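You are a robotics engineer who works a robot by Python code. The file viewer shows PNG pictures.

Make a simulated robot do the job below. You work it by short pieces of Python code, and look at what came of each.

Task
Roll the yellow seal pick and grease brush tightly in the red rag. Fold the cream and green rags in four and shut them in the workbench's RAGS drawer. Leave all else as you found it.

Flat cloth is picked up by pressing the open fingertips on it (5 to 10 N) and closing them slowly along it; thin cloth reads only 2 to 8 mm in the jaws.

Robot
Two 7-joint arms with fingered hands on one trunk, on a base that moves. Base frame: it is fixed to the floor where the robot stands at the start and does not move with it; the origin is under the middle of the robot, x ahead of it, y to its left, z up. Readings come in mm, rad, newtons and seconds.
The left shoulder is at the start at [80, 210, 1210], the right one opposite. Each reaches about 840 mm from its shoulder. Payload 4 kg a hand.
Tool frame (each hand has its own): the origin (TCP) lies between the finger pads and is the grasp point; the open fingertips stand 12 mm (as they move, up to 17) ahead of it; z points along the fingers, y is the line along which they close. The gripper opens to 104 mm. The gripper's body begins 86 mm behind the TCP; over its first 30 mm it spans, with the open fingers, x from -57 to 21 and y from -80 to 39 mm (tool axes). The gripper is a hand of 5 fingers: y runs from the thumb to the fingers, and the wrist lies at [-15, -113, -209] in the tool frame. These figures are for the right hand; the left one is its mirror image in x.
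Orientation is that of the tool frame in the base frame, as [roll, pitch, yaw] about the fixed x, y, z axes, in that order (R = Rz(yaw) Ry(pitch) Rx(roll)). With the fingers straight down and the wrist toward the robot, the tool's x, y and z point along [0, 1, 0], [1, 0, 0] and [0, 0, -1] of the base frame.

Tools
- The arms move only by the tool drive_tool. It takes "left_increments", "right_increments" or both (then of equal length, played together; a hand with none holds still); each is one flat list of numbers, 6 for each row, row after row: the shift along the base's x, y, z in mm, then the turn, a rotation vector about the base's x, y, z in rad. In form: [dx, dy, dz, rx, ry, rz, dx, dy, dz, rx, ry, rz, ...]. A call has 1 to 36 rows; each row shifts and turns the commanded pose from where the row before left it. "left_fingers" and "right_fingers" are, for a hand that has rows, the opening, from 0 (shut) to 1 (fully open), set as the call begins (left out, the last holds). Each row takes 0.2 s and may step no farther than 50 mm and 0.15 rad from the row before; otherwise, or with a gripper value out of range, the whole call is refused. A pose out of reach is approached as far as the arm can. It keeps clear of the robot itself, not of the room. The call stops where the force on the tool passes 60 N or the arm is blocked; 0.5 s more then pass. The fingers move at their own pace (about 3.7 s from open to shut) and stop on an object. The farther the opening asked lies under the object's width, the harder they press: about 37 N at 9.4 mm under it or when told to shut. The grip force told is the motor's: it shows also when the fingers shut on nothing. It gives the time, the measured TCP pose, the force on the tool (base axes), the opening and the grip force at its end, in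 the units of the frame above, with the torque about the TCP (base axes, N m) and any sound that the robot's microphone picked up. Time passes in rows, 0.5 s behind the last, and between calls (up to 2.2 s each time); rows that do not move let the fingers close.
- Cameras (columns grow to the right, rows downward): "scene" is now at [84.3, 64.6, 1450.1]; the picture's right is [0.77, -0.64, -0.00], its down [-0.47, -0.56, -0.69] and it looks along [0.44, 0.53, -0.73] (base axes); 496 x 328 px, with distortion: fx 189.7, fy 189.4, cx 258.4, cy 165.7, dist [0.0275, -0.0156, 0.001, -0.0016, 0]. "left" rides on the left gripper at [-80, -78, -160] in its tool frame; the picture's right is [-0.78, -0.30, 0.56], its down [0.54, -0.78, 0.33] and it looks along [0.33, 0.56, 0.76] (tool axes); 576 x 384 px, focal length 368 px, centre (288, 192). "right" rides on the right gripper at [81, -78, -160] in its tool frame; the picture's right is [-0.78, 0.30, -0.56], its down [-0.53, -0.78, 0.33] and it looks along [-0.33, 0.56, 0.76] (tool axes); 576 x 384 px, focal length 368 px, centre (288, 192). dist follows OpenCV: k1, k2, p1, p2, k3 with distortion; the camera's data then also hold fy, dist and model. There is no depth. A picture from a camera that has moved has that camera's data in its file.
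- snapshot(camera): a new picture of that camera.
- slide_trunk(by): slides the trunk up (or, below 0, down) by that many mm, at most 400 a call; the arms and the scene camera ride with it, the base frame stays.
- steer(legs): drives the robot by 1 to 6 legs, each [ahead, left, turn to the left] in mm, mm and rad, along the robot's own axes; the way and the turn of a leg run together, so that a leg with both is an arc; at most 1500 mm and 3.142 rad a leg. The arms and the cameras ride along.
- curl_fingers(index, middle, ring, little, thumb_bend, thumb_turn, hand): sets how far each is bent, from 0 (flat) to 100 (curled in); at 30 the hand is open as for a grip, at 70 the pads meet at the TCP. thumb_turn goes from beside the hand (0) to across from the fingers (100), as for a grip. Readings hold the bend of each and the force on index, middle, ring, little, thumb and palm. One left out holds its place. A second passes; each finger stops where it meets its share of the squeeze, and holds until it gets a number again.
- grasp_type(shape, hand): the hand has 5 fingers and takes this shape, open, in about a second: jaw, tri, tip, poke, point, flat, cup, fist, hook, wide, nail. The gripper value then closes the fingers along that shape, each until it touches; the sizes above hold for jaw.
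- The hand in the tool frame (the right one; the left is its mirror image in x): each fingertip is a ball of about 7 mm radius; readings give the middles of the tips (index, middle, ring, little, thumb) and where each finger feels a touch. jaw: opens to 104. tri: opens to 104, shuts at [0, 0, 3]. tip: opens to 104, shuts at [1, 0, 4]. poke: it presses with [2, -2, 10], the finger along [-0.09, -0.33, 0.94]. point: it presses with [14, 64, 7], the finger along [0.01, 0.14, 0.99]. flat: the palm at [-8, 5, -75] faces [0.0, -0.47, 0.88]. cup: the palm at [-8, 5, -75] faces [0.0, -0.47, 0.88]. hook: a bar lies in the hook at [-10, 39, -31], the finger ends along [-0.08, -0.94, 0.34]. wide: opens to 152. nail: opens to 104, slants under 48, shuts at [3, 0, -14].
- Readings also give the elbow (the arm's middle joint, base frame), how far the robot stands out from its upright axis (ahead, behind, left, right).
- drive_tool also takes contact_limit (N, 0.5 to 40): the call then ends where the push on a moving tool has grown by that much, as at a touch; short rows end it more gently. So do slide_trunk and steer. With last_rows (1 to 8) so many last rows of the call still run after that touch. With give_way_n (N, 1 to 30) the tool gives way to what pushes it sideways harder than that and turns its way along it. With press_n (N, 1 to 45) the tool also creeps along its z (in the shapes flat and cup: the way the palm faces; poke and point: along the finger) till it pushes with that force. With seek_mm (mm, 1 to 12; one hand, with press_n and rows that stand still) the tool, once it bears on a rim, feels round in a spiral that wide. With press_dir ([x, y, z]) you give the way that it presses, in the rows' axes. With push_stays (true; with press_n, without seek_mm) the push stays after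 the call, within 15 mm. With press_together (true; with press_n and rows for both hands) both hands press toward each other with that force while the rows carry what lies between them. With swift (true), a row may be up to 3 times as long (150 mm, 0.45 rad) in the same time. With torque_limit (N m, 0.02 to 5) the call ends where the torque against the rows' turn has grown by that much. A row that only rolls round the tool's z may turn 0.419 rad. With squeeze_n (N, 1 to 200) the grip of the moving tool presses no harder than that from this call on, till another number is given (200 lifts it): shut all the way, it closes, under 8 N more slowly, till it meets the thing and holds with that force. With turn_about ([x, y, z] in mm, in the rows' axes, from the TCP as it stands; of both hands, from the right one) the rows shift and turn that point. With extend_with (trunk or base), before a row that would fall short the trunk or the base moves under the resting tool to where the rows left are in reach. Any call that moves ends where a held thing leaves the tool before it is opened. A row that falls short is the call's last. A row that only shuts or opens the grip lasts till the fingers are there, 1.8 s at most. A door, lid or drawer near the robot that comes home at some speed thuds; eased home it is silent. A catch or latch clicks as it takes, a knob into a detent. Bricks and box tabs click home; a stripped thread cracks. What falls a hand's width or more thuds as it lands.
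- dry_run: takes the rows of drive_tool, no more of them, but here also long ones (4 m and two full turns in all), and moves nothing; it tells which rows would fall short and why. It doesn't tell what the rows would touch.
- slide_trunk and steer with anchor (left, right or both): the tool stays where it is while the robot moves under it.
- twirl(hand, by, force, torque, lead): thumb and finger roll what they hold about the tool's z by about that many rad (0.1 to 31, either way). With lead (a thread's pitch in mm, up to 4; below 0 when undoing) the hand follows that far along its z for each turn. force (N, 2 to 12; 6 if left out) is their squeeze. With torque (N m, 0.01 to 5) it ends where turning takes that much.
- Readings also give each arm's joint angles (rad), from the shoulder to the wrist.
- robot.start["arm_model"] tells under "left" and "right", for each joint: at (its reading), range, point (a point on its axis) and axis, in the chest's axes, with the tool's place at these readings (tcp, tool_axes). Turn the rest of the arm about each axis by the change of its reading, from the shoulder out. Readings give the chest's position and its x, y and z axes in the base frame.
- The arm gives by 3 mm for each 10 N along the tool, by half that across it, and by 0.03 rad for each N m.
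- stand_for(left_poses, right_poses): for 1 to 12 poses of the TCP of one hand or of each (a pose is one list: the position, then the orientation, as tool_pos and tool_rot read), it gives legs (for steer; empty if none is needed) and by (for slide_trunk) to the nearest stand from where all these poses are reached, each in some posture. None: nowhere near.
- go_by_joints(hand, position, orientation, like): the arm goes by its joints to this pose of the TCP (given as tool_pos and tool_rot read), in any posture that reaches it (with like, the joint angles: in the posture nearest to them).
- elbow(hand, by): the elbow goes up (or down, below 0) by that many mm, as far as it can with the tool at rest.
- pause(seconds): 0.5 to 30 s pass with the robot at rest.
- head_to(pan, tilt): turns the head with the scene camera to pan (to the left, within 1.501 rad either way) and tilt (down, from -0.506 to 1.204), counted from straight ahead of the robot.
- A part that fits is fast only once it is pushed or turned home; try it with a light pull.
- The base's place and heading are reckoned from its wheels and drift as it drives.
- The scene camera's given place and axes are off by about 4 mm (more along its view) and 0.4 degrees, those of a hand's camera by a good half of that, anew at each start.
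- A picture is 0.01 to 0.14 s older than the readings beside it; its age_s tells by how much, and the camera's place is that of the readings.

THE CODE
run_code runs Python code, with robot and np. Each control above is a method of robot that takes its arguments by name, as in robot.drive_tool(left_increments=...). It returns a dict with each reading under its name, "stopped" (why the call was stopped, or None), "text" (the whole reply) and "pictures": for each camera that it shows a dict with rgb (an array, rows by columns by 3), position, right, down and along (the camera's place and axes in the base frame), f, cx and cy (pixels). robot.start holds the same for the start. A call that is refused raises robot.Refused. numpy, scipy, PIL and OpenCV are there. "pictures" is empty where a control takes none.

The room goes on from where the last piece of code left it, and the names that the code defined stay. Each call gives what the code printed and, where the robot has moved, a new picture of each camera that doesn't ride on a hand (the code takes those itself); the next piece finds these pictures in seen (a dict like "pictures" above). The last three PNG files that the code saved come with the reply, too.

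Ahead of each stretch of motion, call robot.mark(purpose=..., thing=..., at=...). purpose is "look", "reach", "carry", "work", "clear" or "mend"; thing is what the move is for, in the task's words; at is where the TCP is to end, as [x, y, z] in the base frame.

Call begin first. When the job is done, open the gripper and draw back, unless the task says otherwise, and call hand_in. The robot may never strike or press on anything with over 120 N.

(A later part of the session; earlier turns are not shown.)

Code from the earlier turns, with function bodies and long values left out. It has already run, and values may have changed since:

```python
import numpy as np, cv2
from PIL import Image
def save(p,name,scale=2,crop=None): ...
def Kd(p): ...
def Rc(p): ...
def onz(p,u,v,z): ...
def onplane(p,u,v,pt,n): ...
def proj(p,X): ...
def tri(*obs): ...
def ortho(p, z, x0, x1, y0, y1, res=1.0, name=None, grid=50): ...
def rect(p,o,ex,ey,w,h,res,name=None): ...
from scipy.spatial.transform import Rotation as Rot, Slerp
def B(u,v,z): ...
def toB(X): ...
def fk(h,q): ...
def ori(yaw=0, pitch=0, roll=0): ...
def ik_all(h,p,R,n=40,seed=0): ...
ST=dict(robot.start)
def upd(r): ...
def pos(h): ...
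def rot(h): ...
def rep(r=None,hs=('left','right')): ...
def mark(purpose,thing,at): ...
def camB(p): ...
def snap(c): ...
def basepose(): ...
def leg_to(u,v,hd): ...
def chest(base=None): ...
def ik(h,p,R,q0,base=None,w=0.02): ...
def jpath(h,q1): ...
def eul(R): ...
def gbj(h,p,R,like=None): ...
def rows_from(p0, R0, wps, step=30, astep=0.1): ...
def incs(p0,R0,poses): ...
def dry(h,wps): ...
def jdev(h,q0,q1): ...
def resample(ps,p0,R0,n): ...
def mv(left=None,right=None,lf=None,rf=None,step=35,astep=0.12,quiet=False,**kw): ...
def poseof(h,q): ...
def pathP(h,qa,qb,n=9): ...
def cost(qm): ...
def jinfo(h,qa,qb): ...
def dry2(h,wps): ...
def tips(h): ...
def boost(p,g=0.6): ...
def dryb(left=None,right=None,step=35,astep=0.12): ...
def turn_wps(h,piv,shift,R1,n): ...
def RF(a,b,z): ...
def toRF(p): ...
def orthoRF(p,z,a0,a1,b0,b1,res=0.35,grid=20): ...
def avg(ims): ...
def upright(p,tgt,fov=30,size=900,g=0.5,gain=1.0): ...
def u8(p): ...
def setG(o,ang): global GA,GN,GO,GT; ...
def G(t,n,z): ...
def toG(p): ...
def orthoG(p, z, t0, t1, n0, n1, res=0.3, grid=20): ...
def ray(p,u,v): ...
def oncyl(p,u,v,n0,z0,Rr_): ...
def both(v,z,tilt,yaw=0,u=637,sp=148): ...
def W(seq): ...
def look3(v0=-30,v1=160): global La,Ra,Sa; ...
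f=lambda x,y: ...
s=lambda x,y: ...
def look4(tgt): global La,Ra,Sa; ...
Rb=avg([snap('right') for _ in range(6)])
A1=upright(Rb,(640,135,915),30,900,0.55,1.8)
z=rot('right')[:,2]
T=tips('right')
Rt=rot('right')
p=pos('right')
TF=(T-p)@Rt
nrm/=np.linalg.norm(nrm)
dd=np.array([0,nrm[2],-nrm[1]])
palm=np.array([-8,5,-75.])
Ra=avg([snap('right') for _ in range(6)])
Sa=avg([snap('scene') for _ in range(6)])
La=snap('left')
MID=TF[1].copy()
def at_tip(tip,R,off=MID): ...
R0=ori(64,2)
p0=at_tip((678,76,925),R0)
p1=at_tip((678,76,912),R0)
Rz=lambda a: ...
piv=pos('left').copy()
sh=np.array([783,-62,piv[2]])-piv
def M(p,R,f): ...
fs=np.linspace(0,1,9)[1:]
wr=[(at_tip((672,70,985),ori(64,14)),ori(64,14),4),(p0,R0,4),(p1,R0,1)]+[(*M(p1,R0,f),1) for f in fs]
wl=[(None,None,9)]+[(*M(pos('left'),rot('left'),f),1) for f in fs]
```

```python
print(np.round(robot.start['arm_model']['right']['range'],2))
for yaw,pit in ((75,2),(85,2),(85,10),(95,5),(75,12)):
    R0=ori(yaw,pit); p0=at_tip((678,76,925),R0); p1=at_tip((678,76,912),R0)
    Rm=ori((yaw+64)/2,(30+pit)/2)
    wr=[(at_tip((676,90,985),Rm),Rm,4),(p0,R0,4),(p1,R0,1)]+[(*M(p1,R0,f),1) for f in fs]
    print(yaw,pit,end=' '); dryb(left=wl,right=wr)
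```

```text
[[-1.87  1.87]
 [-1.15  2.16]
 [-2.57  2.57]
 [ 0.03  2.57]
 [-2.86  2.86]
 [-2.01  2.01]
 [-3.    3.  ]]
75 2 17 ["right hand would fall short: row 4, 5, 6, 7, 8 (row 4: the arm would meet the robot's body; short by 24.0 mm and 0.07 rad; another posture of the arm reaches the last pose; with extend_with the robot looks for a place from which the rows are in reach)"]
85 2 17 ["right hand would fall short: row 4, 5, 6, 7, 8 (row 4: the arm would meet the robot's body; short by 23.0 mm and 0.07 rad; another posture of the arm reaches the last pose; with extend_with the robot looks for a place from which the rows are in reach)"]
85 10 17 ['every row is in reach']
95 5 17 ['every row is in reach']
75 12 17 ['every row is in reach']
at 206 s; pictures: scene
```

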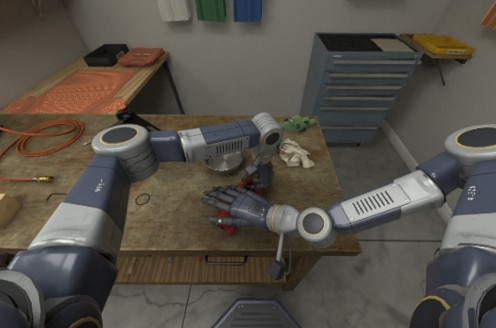

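```python
yaw,pit=75,12
R0=ori(yaw,pit); p0=at_tip((678,76,930),R0); p1=at_tip((678,76,914),R0); Rm=ori((yaw+64)/2,(30+pit)/2)
mark('reach','red rag',p1)
r=mv(right=[(at_tip((676,88,985),Rm),Rm,4),(p0,R0,4),(p1,R0,2)])
print(tips('right').round(1))
r=mv(right=[(None,None,4)],press_n=5,press_dir=[0,0,-1])
print(tips('right').round(1))
Ra=snap('right'); La=snap('left'); save(boost(Ra,0.6),'a.png',2); save(La,'b.png',2)
```

```text
right p [642.8 -11.9 880.6] z [ 0.06  0.2  -0.98] y [0.25 0.94 0.21] F [ 0.8 -1.6  2. ] w 0.0 gf 0.1 ff [0.1, 0.0, 0.0, 0.0, 0.0, 0.1] elb [ 580. -391. 1258.] q [ 0.76  1.68 -2.33  2.03  2.45  0.03 -1.14]
  > right joints allow a turn about the tool's z of: [0.524, -1.745]
[[655.4  76.6 924.4]
 [679.4  81.1 921.6]
 [697.2  68.  924.7]
 [714.1  38.5 933.3]
 [614.5  43.8 938.2]]
right p [642.7 -12.  878.3] z [ 0.06  0.2  -0.98] y [0.26 0.94 0.21] F [ 0.5 -2.3  2.1] w 0.0 gf 0.1 ff [0.0, 0.0, 0.0, 0.0, 0.1, 0.1] elb [ 580. -391. 1256.] q [ 0.76  1.67 -2.34  2.03  2.44  0.03 -1.14]
  > right joints allow a turn about the tool's z of: [0.524, -1.745]
[[655.6  76.5 922.1]
 [679.6  81.  919.3]
 [697.4  67.8 922.4]
 [714.2  38.2 931. ]
 [614.6  43.8 935.9]]
at 209 s; pictures: scene, a.png, b.png
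```

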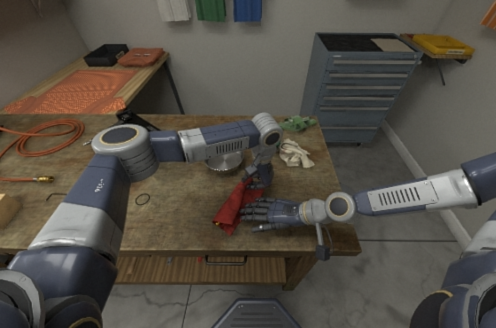

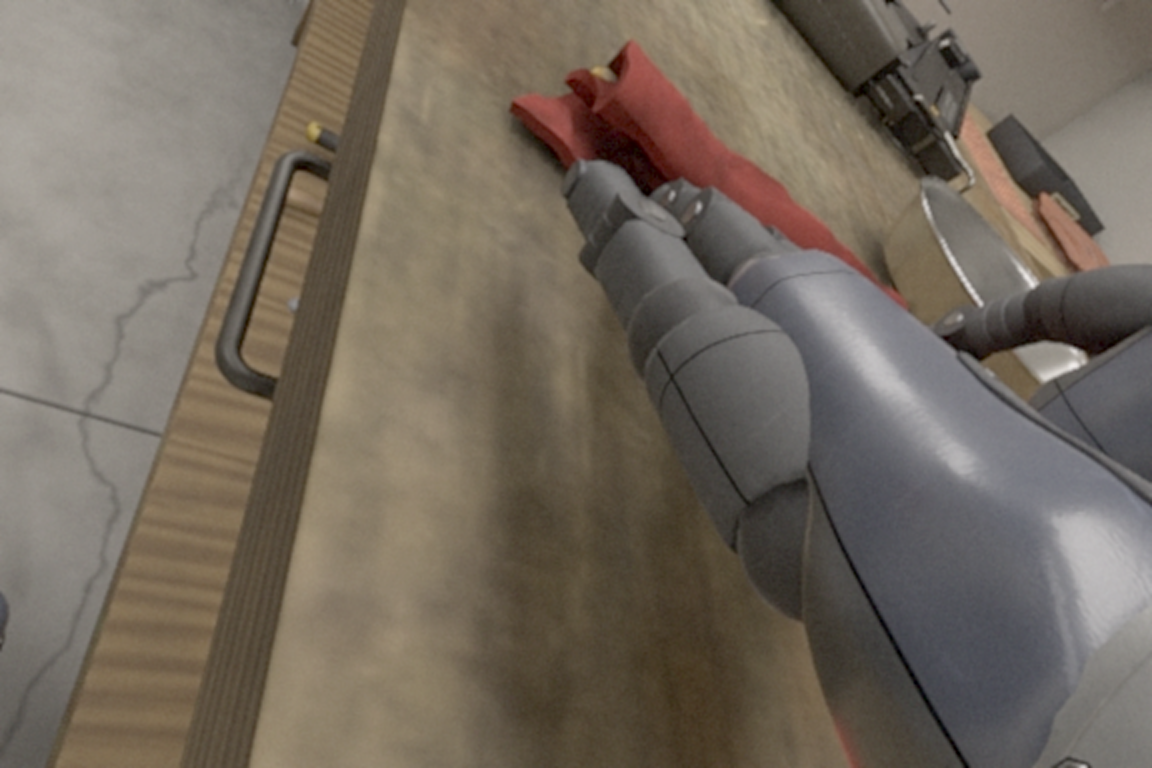

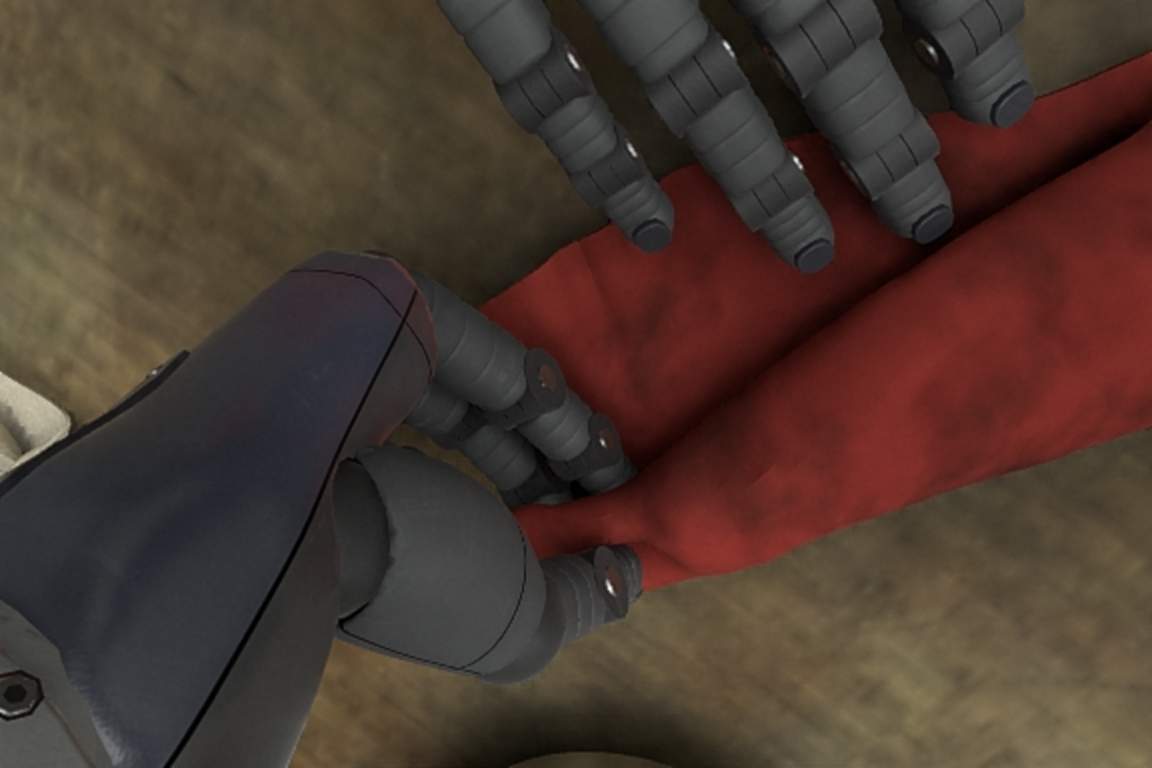

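```python
TF=(tips('right')-pos('right'))@rot('right'); print(TF.round(1),ST['right_bend'])
print('along',((TF-palm)@dd).round(1),'below plane',((TF-palm)@nrm).round(1))
MID=TF[1].copy()
r=mv(right=[(pos('right')+np.array([0,0,-8.]),None,2),(None,None,5)],press_n=5,press_dir=[0,0,-1])
print(tips('right').round(1), toB(ST['right_mean force']) if 'right_mean force' in ST else '')
```

```text
[[ 10.8  95.9 -24.4]
 [-11.2 105.7 -19.4]
 [-31.8  98.5 -24.1]
 [-55.8  76.7 -37.5]
 [ 41.7  57.4 -46.8]] [0.0, 0.0, 0.0, 0.0, 32.0, 0.0]
along [104.  115.  106.5  80.9  59.5] below plane [ 1.8  1.6  0.8 -0.7  0.2]
right p [642.5 -12.  868.8] z [ 0.06  0.2  -0.98] y [0.26 0.94 0.21] F [-0.7  0.1  2. ] w 0.0 gf 0.1 ff [0.1, 0.1, 0.0, 0.0, 0.0, 0.1] elb [ 581. -391. 1246.] q [ 0.76  1.64 -2.35  2.01  2.42  0.04 -1.15]
  > right joints allow a turn about the tool's z of: [0.524, -1.745]
[[655.3  76.4 912.8]
 [678.7  81.3 910.3]
 [697.1  67.7 913.1]
 [713.9  38.1 921.7]
 [614.3  43.7 926.5]] [-0.779 -0.338  1.11 ]
at 211 s; pictures: scene
```

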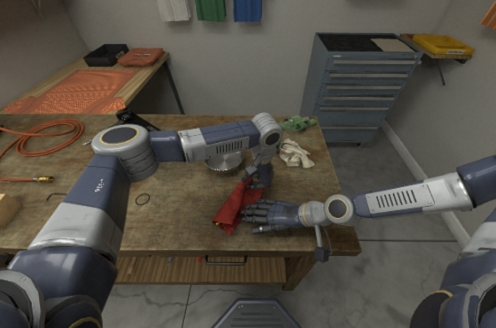

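```python
r=mv(right=[(pos('right')+np.array([0,0,-3.]),None,1),(None,None,2)])
print(tips('right').round(1), toB(ST['right_mean force']))
fz=toB(ST['right_mean force'])[2]
if 2.5<fz<14:
    piv=pos('left').copy(); sh=np.array([783,-62,piv[2]-0.7])-piv
    pr=pos('right')+np.array([0,0,-0.3*fz]); Rr0=rot('right'); Rl0=rot('left')
    fs=(1-np.cos(np.linspace(0,np.pi,13)[1:]))/2
    wr=[(*M(pr,Rr0,f),1) for f in fs]; wl=[(*M(piv,Rl0,f),1) for f in fs]
    dryb(left=wl,right=wr)
    mark('mend','red rag',wr[-1][0])
    r=mv(left=wl,right=wr)
    Ra=snap('right'); La=snap('left'); Sa=avg([snap('scene') for _ in range(5)]); save(boost(Ra,0.6),'a.png',2)
    Image.fromarray(np.hstack([ortho(p_,910,590,840,-180,20,0.3,None,20) for p_ in (La,u8(Sa))])).save('c.png')
```

```text
right p [642.9 -11.8 865.7] z [ 0.06  0.21 -0.98] y [0.26 0.94 0.21] F [-0.3  0.1  3.8] w 0.0 gf 0.1 ff [0.0, 0.1, 0.0, 0.0, 0.1, 0.0] elb [ 580. -393. 1240.] q [ 0.77  1.62 -2.35  2.    2.41  0.03 -1.16]
  > right joints allow a turn about the tool's z of: [0.524, -1.745]
[[656.   77.4 911.5]
 [680.   83.1 909.2]
 [697.4  67.6 910.5]
 [714.2  38.  918.9]
 [614.7  43.5 923.7]] [-0.407 -0.329  3.33 ]
12 ['every row is in reach']
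left p [784.1 -61.8 917.3] z [-0.11  0.66 -0.74] y [ 0.12 -0.73 -0.67] F [3.2 4.6 2.5] w 0.6 gf 9.8 ff [0.1, 0.0, 0.1, 0.1, 0.0, 0.0] elb [ 655.  145. 1177.] q [-0.41  1.45 -1.56  0.56  1.46 -1.56 -0.43]
right p [ 693.8 -200.8  865.6] z [-0.05  0.22 -0.97] y [-0.22  0.95  0.22] F [-1.5  2.6  3.3] w 0.0 gf 0.1 ff [0.0, 0.0, 0.0, 0.0, 0.0, 0.0] elb [ 486. -451. 1169.] q [ 1.12  1.4  -1.98  1.37  2.41 -1.24 -1.87]
  > left joints allow a turn about the tool's z of: [0.349, -1.745]
  > right joints allow a turn about the tool's z of: [1.222, -1.745]
at 214 s; pictures: scene, a.png, c.png
```

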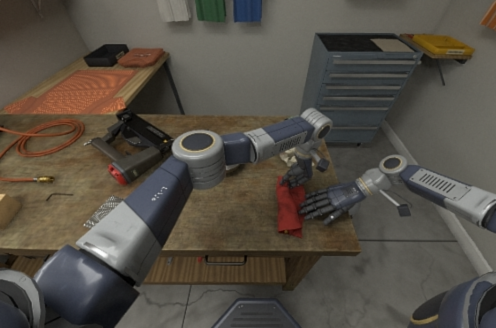

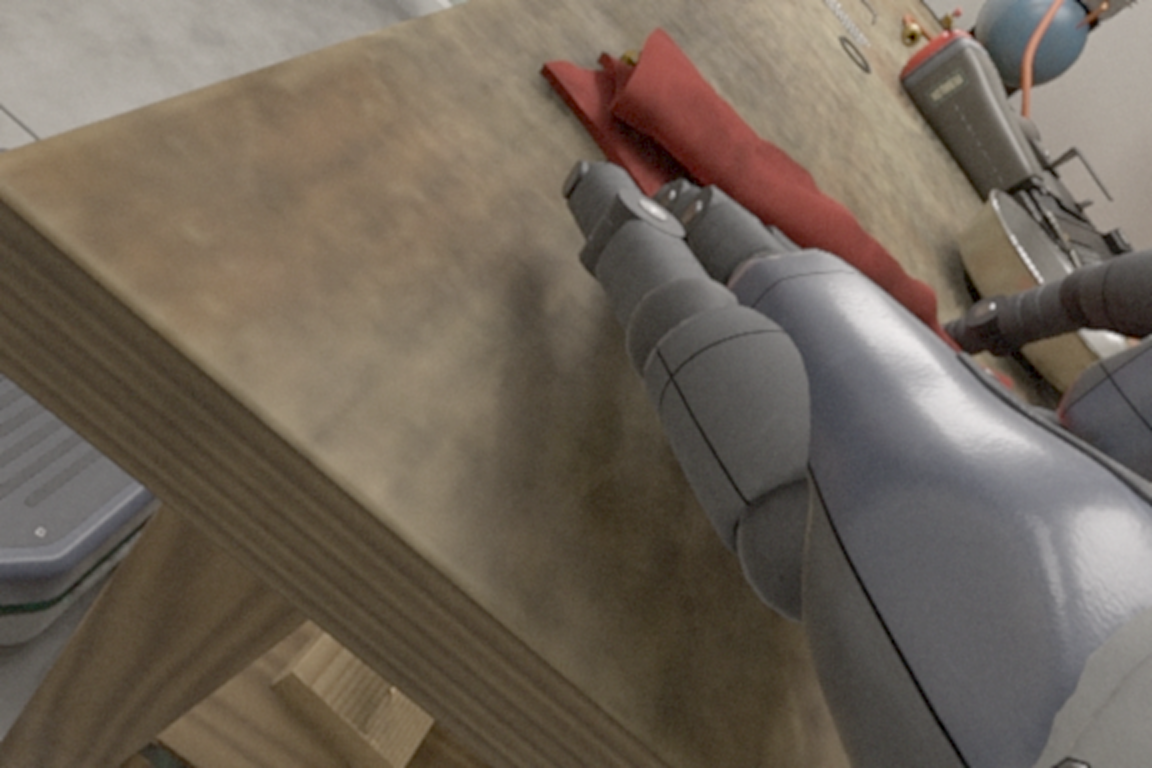

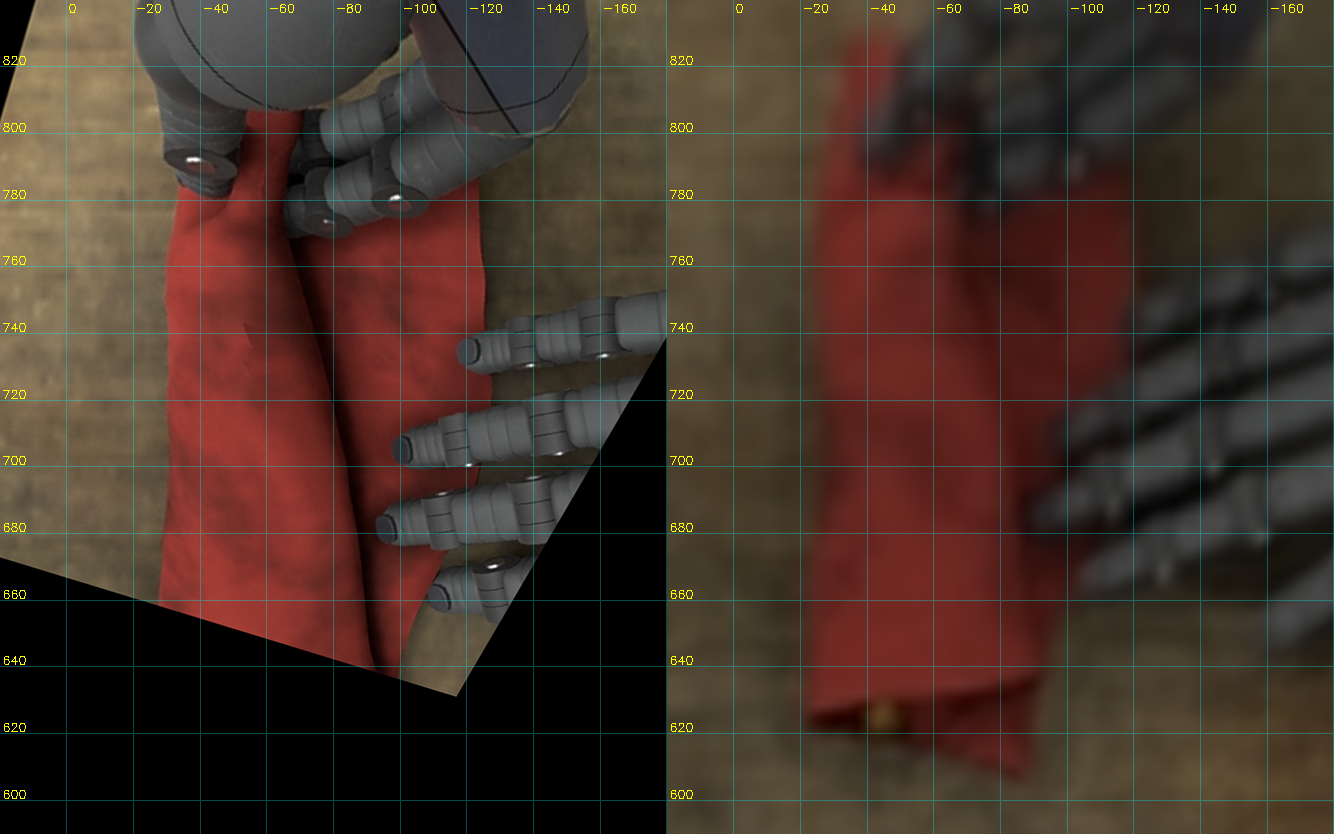

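```python
LEV=28.3-1.0
R0=ori(96,LEV)
mark('mend','red rag',at_tip((658,-32,928),R0))
r=mv(right=[(at_tip((676,-95,945),ori(100,20)),ori(100,20),3),(at_tip((658,-33,946),R0),R0,3),(at_tip((658,-32,930),R0),R0,2),(None,None,2)])
print(tips('right').round(1), toB(ST['right_mean force']))
r=mv(right=[(pos('right')+np.array([0,0,-4.]),None,1),(None,None,2)])
print(tips('right').round(1), toB(ST['right_mean force']))
Ra=snap('right'); La=snap('left'); save(boost(Ra,0.6),'a.png',2); save(La,'b.png',2)
```

```text
right p [ 656.2 -116.1  870.1] z [-0.04  0.44 -0.9 ] y [-0.09  0.89  0.44] F [-0.  -0.3  1.1] w 0.0 gf 0.0 ff [0.1, 0.1, 0.0, 0.0, 0.0, 0.0] elb [ 445. -449. 1112.] q [ 1.25  1.2  -1.97  1.57  2.4  -1.09 -1.78]
  > right joints allow a turn about the tool's z of: [1.571, -1.571]
[[637.6 -41.6 935.9]
 [658.5 -28.9 933.9]
 [679.7 -35.5 935.3]
 [706.2 -58.3 937.7]
 [612.8 -89.6 937.9]] [-0.092 -0.536  1.04 ]
right p [ 656.1 -116.   866.6] z [-0.04  0.44 -0.9 ] y [-0.09  0.89  0.44] F [ 0.3 -0.4  0.6] w 0.0 gf 0.0 ff [0.1, 0.1, 0.0, 0.1, 0.0, 0.0] elb [ 445. -449. 1110.] q [ 1.25  1.2  -1.98  1.56  2.39 -1.09 -1.78]
  > right joints allow a turn about the tool's z of: [1.571, -1.571]
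[[637.4 -41.5 932.4]
 [658.3 -28.9 930.4]
 [679.5 -35.4 931.8]
 [706.  -58.3 934.2]
 [612.6 -89.5 934.4]] [ 0.233 -0.508  0.6  ]
at 217 s; pictures: scene, a.png, b.png
```

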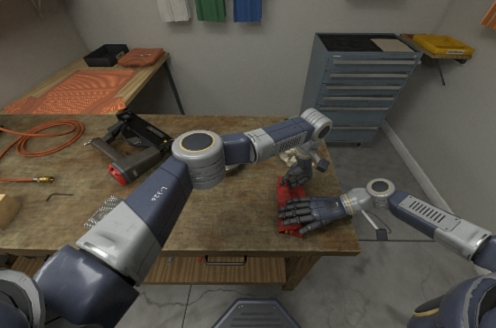

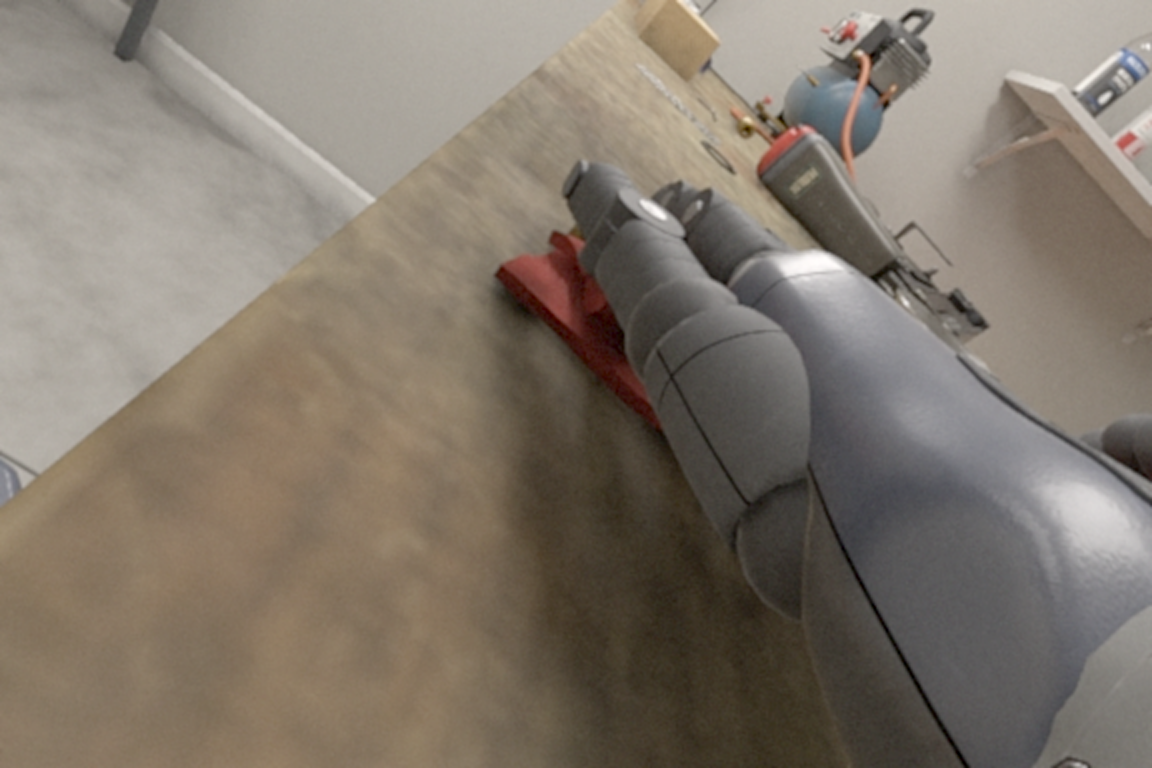

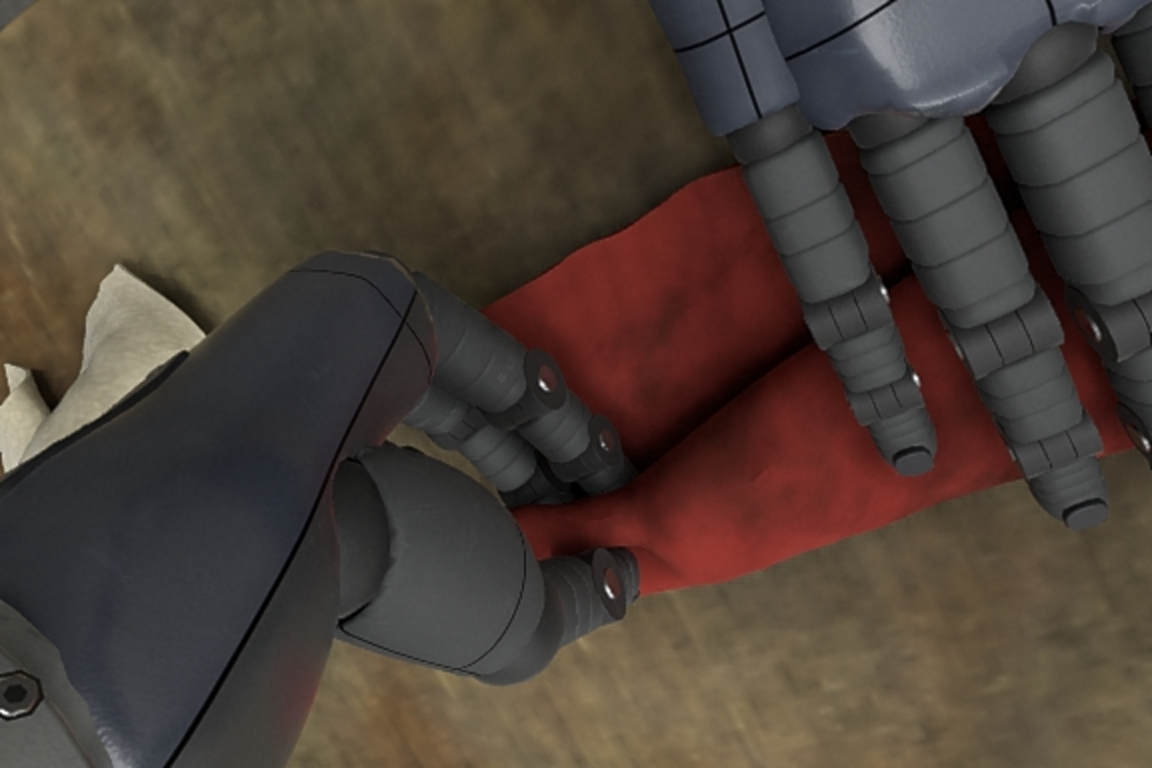

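```python
r=mv(right=[(pos('right')+np.array([0,0,-7.]),None,2),(None,None,2)])
print(tips('right').round(1), toB(ST['right_mean force']))
fz=toB(ST['right_mean force'])[2]
if fz<2.5:
    r=mv(right=[(pos('right')+np.array([0,0,-3.]),None,1),(None,None,2)])
    print(tips('right').round(1), toB(ST['right_mean force']))
Ra=avg([snap('right') for _ in range(4)]); La=snap('left'); save(boost(u8(Ra),0.55),'a.png',4,(200,60,420,260)); save(La,'b.png',2)
```

```text
right p [ 656.6 -116.3  860. ] z [-0.04  0.44 -0.9 ] y [-0.09  0.89  0.44] F [0.1 0.2 0.9] w 0.0 gf 0.0 ff [0.0, 0.0, 0.1, 0.0, 0.0, 0.0] elb [ 445. -447. 1105.] q [ 1.25  1.18 -1.98  1.54  2.38 -1.09 -1.79]
  > right joints allow a turn about the tool's z of: [1.571, -1.571]
[[637.9 -41.8 925.8]
 [658.8 -29.2 923.8]
 [680.  -35.8 925.2]
 [706.5 -58.6 927.7]
 [613.1 -89.8 927.8]] [0.026 0.141 0.79 ]
right p [ 656.3 -116.2  857.5] z [-0.04  0.44 -0.9 ] y [-0.09  0.89  0.44] F [-0.4 -0.9  3. ] w 0.0 gf 0.0 ff [0.1, 0.1, 0.0, 0.0, 0.1, 0.0] elb [ 444. -446. 1103.] q [ 1.25  1.17 -1.98  1.54  2.38 -1.1  -1.8 ]
  > right joints allow a turn about the tool's z of: [1.571, -1.745]
[[637.5 -41.9 923.5]
 [658.5 -29.3 921.6]
 [679.6 -35.9 923. ]
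 [706.1 -58.7 925.5]
 [612.7 -89.9 925.3]] [-0.046 -0.609  2.92 ]
at 219 s; pictures: scene, a.png, b.png
```

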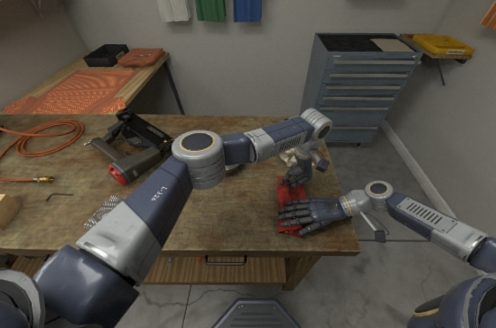

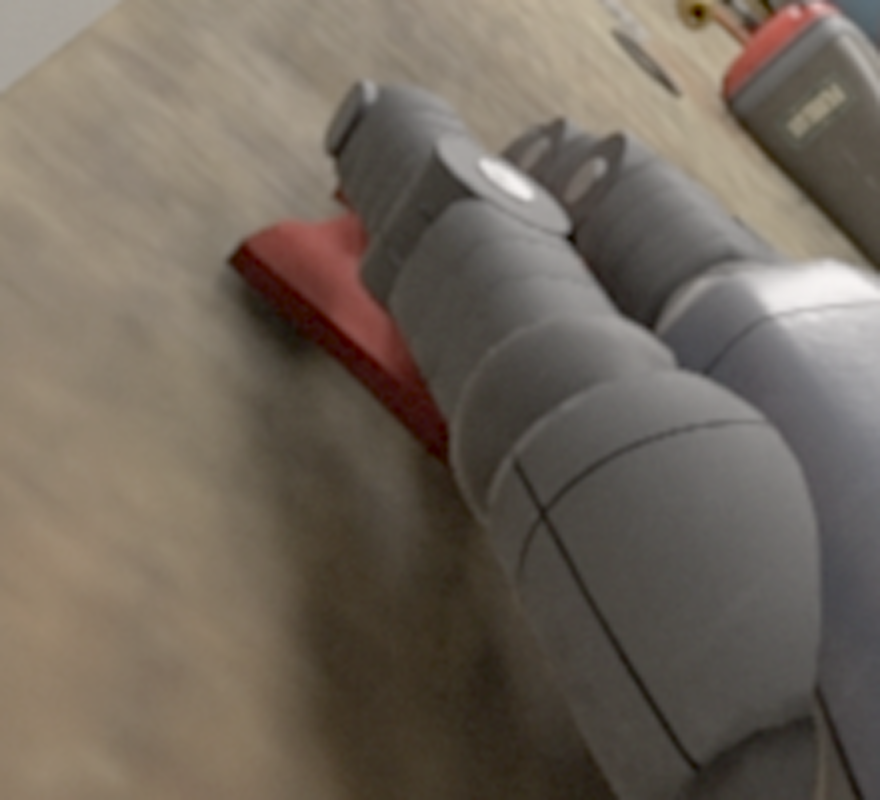

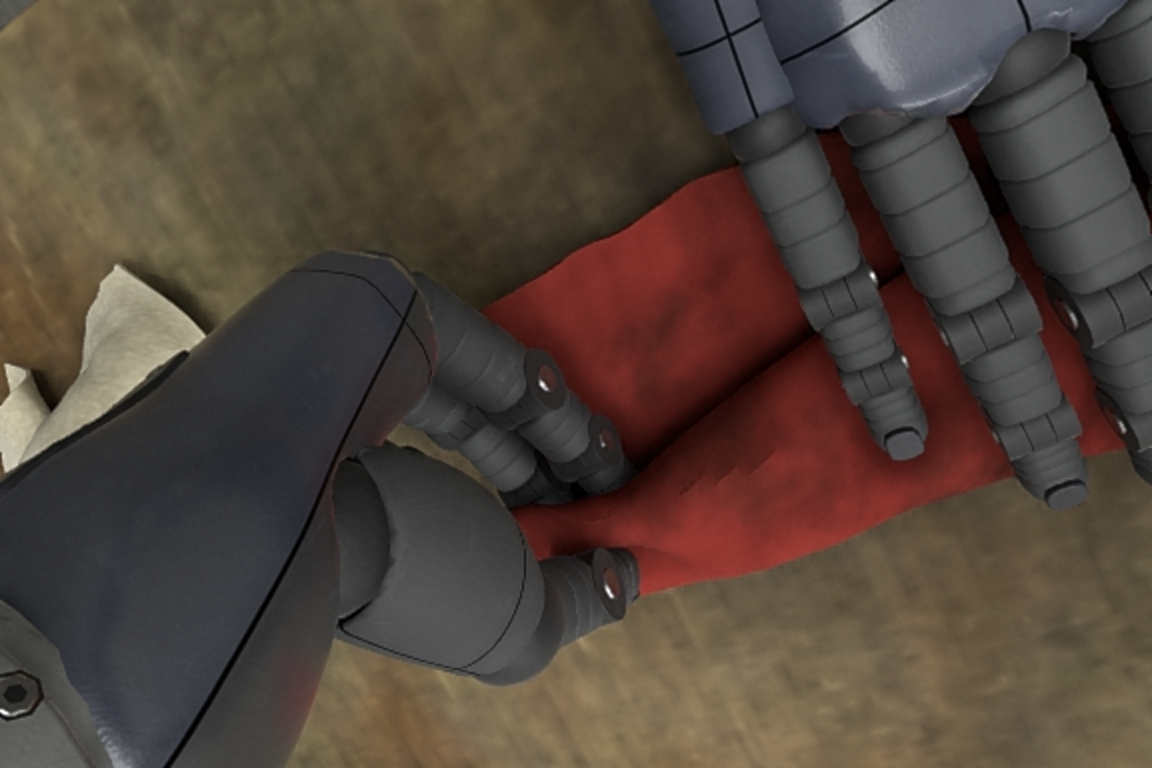

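```python
pr=pos('right')+np.array([0,0,-1.2]); Rr0=rot('right'); c0=np.array([660,-49,pr[2]])
n=12; fs=(1-np.cos(np.linspace(0,np.pi,n+1)[1:]))/2; fs=0.5*fs+0.5*np.linspace(0,1,n+1)[1:]
wr=[];wl=[]
pl=pos('left').copy()
for f in fs:
    yaw=np.radians(96-28*np.linspace(0,f,20)); c=c0+120*f*np.array([np.cos(yaw).mean(),np.sin(yaw).mean(),0])
    wr.append((c+Rz(-28*f)@(pr-c0),Rz(-28*f)@Rr0,1))
    z=np.interp(f,[0,0.25,0.5,1],[pl[2],936,944,930]); v=pl[1]+58*f**1.2
    wl.append(((784+3*f,v,z),ori(-80-22*f,-42*(1-min(1,f/0.7))),1))
dryb(left=wl,right=wr); print(wr[-1][0],wl[-1][0])
mark('mend','red rag',wr[-1][0])
r=mv(left=wl,right=wr)
print(tips('right').round(1))
Ra=avg([snap('right') for _ in range(4)]); La=snap('left'); Sa=avg([snap('scene') for _ in range(5)]); save(boost(u8(Ra),0.55),'a.png',2); save(La,'b.png',2)
Image.fromarray(np.hstack([ortho(p_,910,590,840,-150,70,0.3,None,20) for p_ in (La,u8(Sa))])).save('c.png')
```

```text
12 ['every row is in reach']
[641.696  10.94  856.3  ] (np.float64(787.0), np.float64(-4.098181555070909), np.float64(930.0))
left p [786.8  -4.3 928. ] z [-0.01 -0.   -1.  ] y [-0.2  -0.98  0.01] F [ 1.2  0.3 -0.5] w 0.4 gf 9.7 ff [0.1, 0.0, 0.0, 0.0, 0.1, 0.0] elb [ 638.  341. 1106.] q [ 0.28  1.23 -1.33  1.18  1.7  -1.27 -0.99]
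right p [641.3  11.5 858.7] z [ 0.17  0.42 -0.89] y [0.33 0.83 0.45] F [-1.2 -1.4  6.9] w 0.0 gf 0.0 ff [0.0, 0.0, 0.1, 0.1, 0.0, 0.1] elb [ 490. -436. 1115.] q [ 1.1   1.2  -2.31  1.97  2.17 -0.01 -1.32]
  > left joints allow a turn about the tool's z of: [1.396, -4.014]
  > right joints allow a turn about the tool's z of: [4.014, -4.712]
[[657.8  86.4 923.3]
 [683.1  87.1 923.5]
 [699.5  70.6 924.5]
 [709.6  37.7 922.3]
 [614.6  54.5 926.7]]
at 222 s; pictures: scene, a.png, b.png, c.png
```

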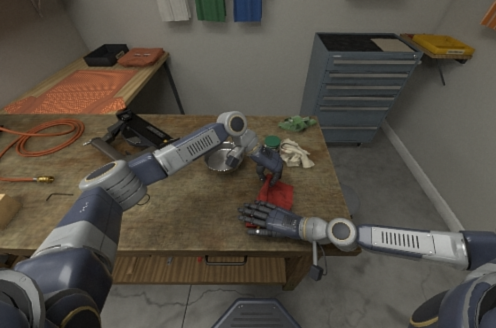

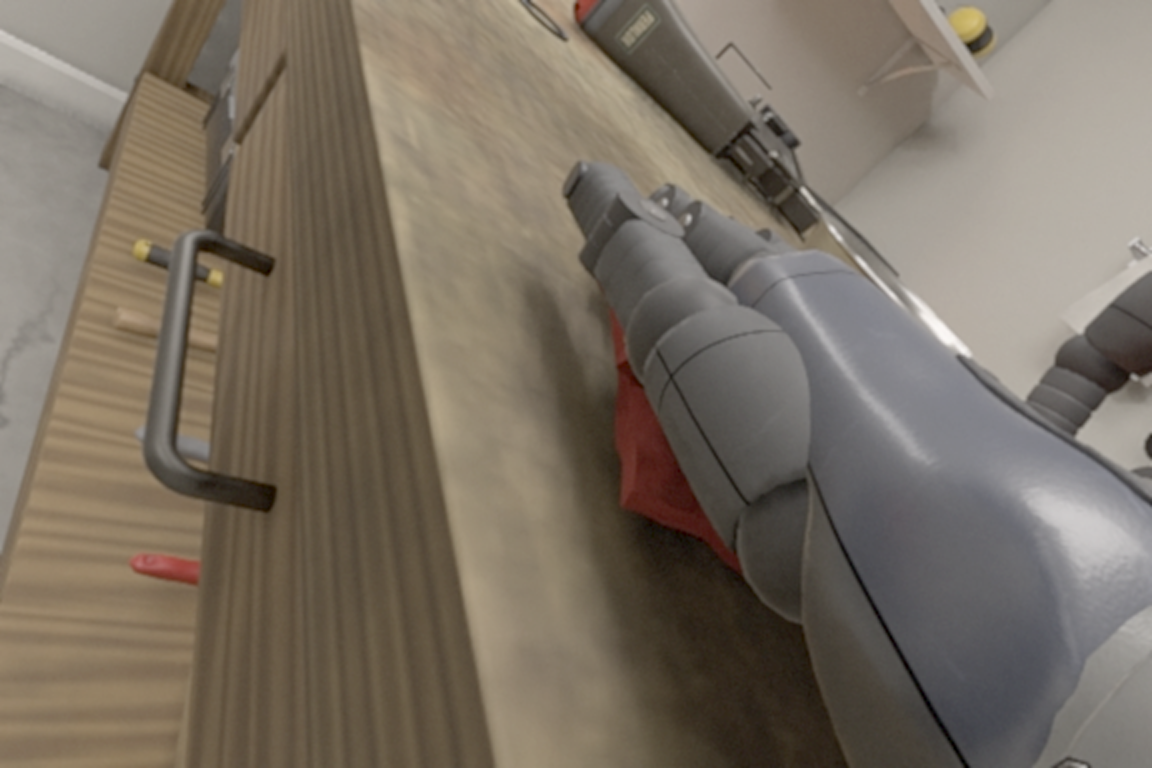

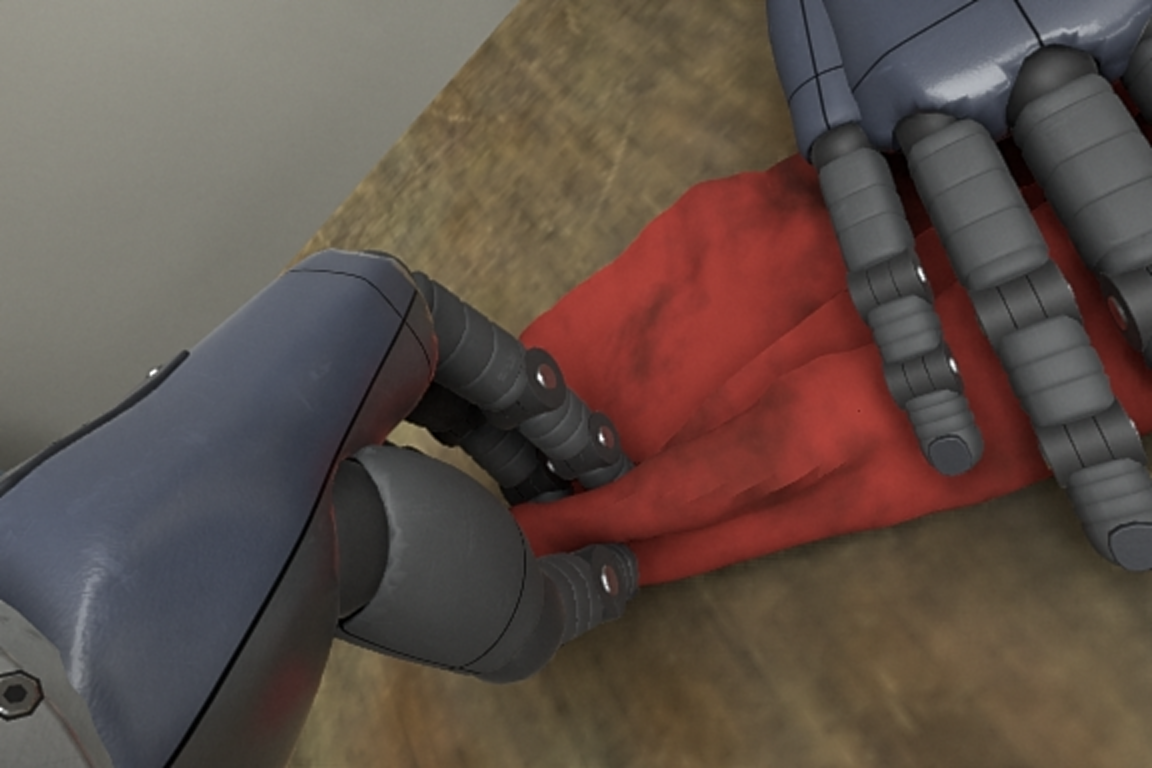

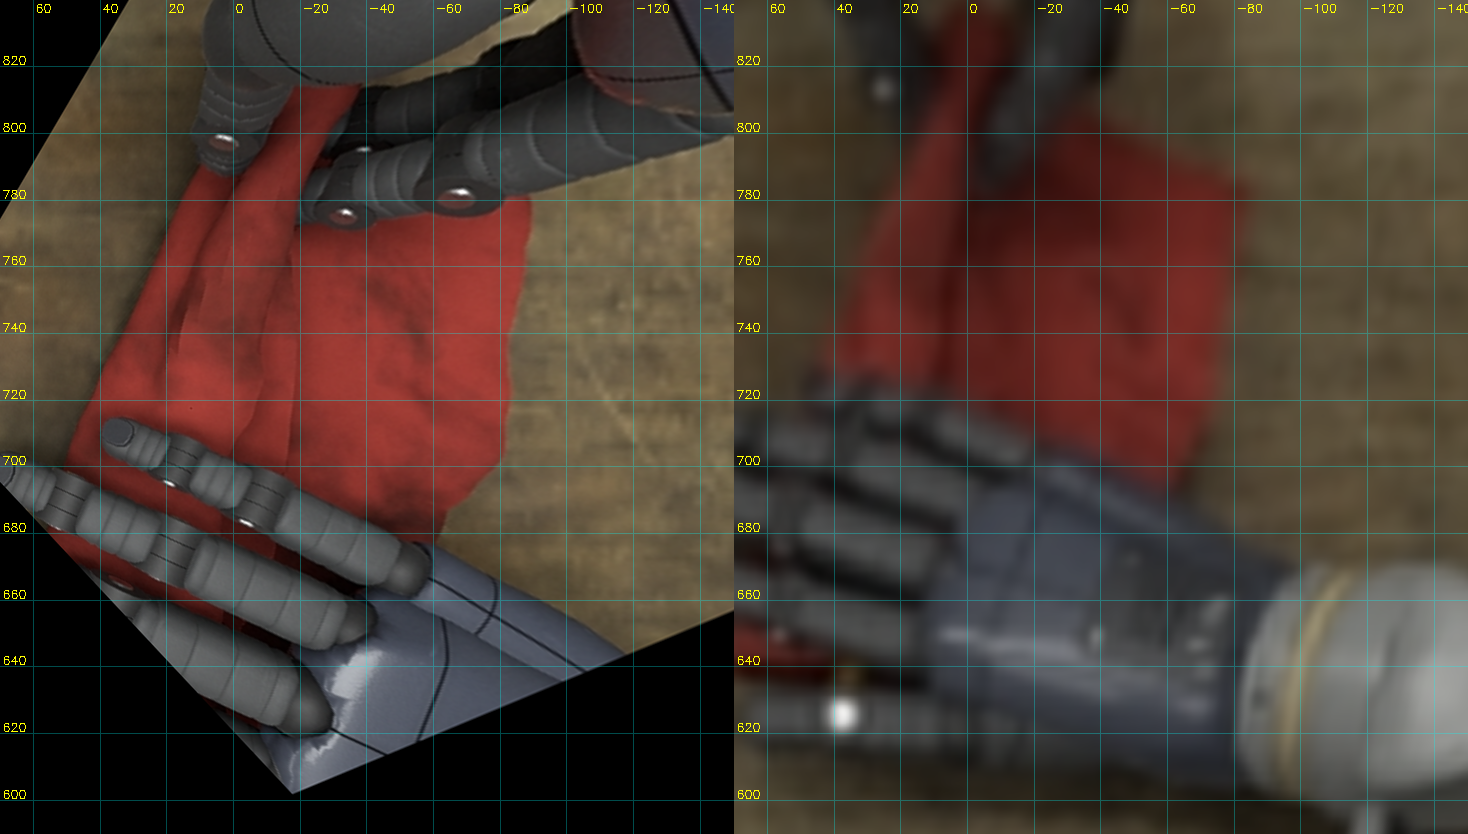

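```python
p=pos('right'); R1=ori(85,18)
mark('clear','red rag',(632,-10,945))
r=mv(right=[(p+np.array([0,0,25.]),None,2),((632,-10,945),R1,4)])
def look5(v0=-130,v1=110,z=908):
    global Ra,La,Sa
    Ra=avg([snap('right') for _ in range(6)]); La=snap('left'); Sa=avg([snap('scene') for _ in range(6)]); save(boost(u8(Ra),0.55),'a.png',2); save(La,'b.png',2)
    Image.fromarray(np.hstack([ortho(p_,z,580,840,v0,v1,0.37,None,20) for p_ in (La,u8(Ra),u8(Sa))])).save('c.png')
look5()
```

```text
right p [632.1 -10.7 941.9] z [ 0.02  0.3  -0.96] y [0.09 0.95 0.3 ] F [0.5 1.  0. ] w 0.0 gf 0.0 ff [0.1, 0.0, 0.0, 0.0, 0.0, 0.0] elb [ 529. -431. 1241.] q [ 0.97  1.64 -2.07  2.06  2.4  -0.35 -1.2 ]
  > right joints allow a turn about the tool's z of: [0.175, -3.142]
at 224 s; pictures: scene, a.png, b.png, c.png
```

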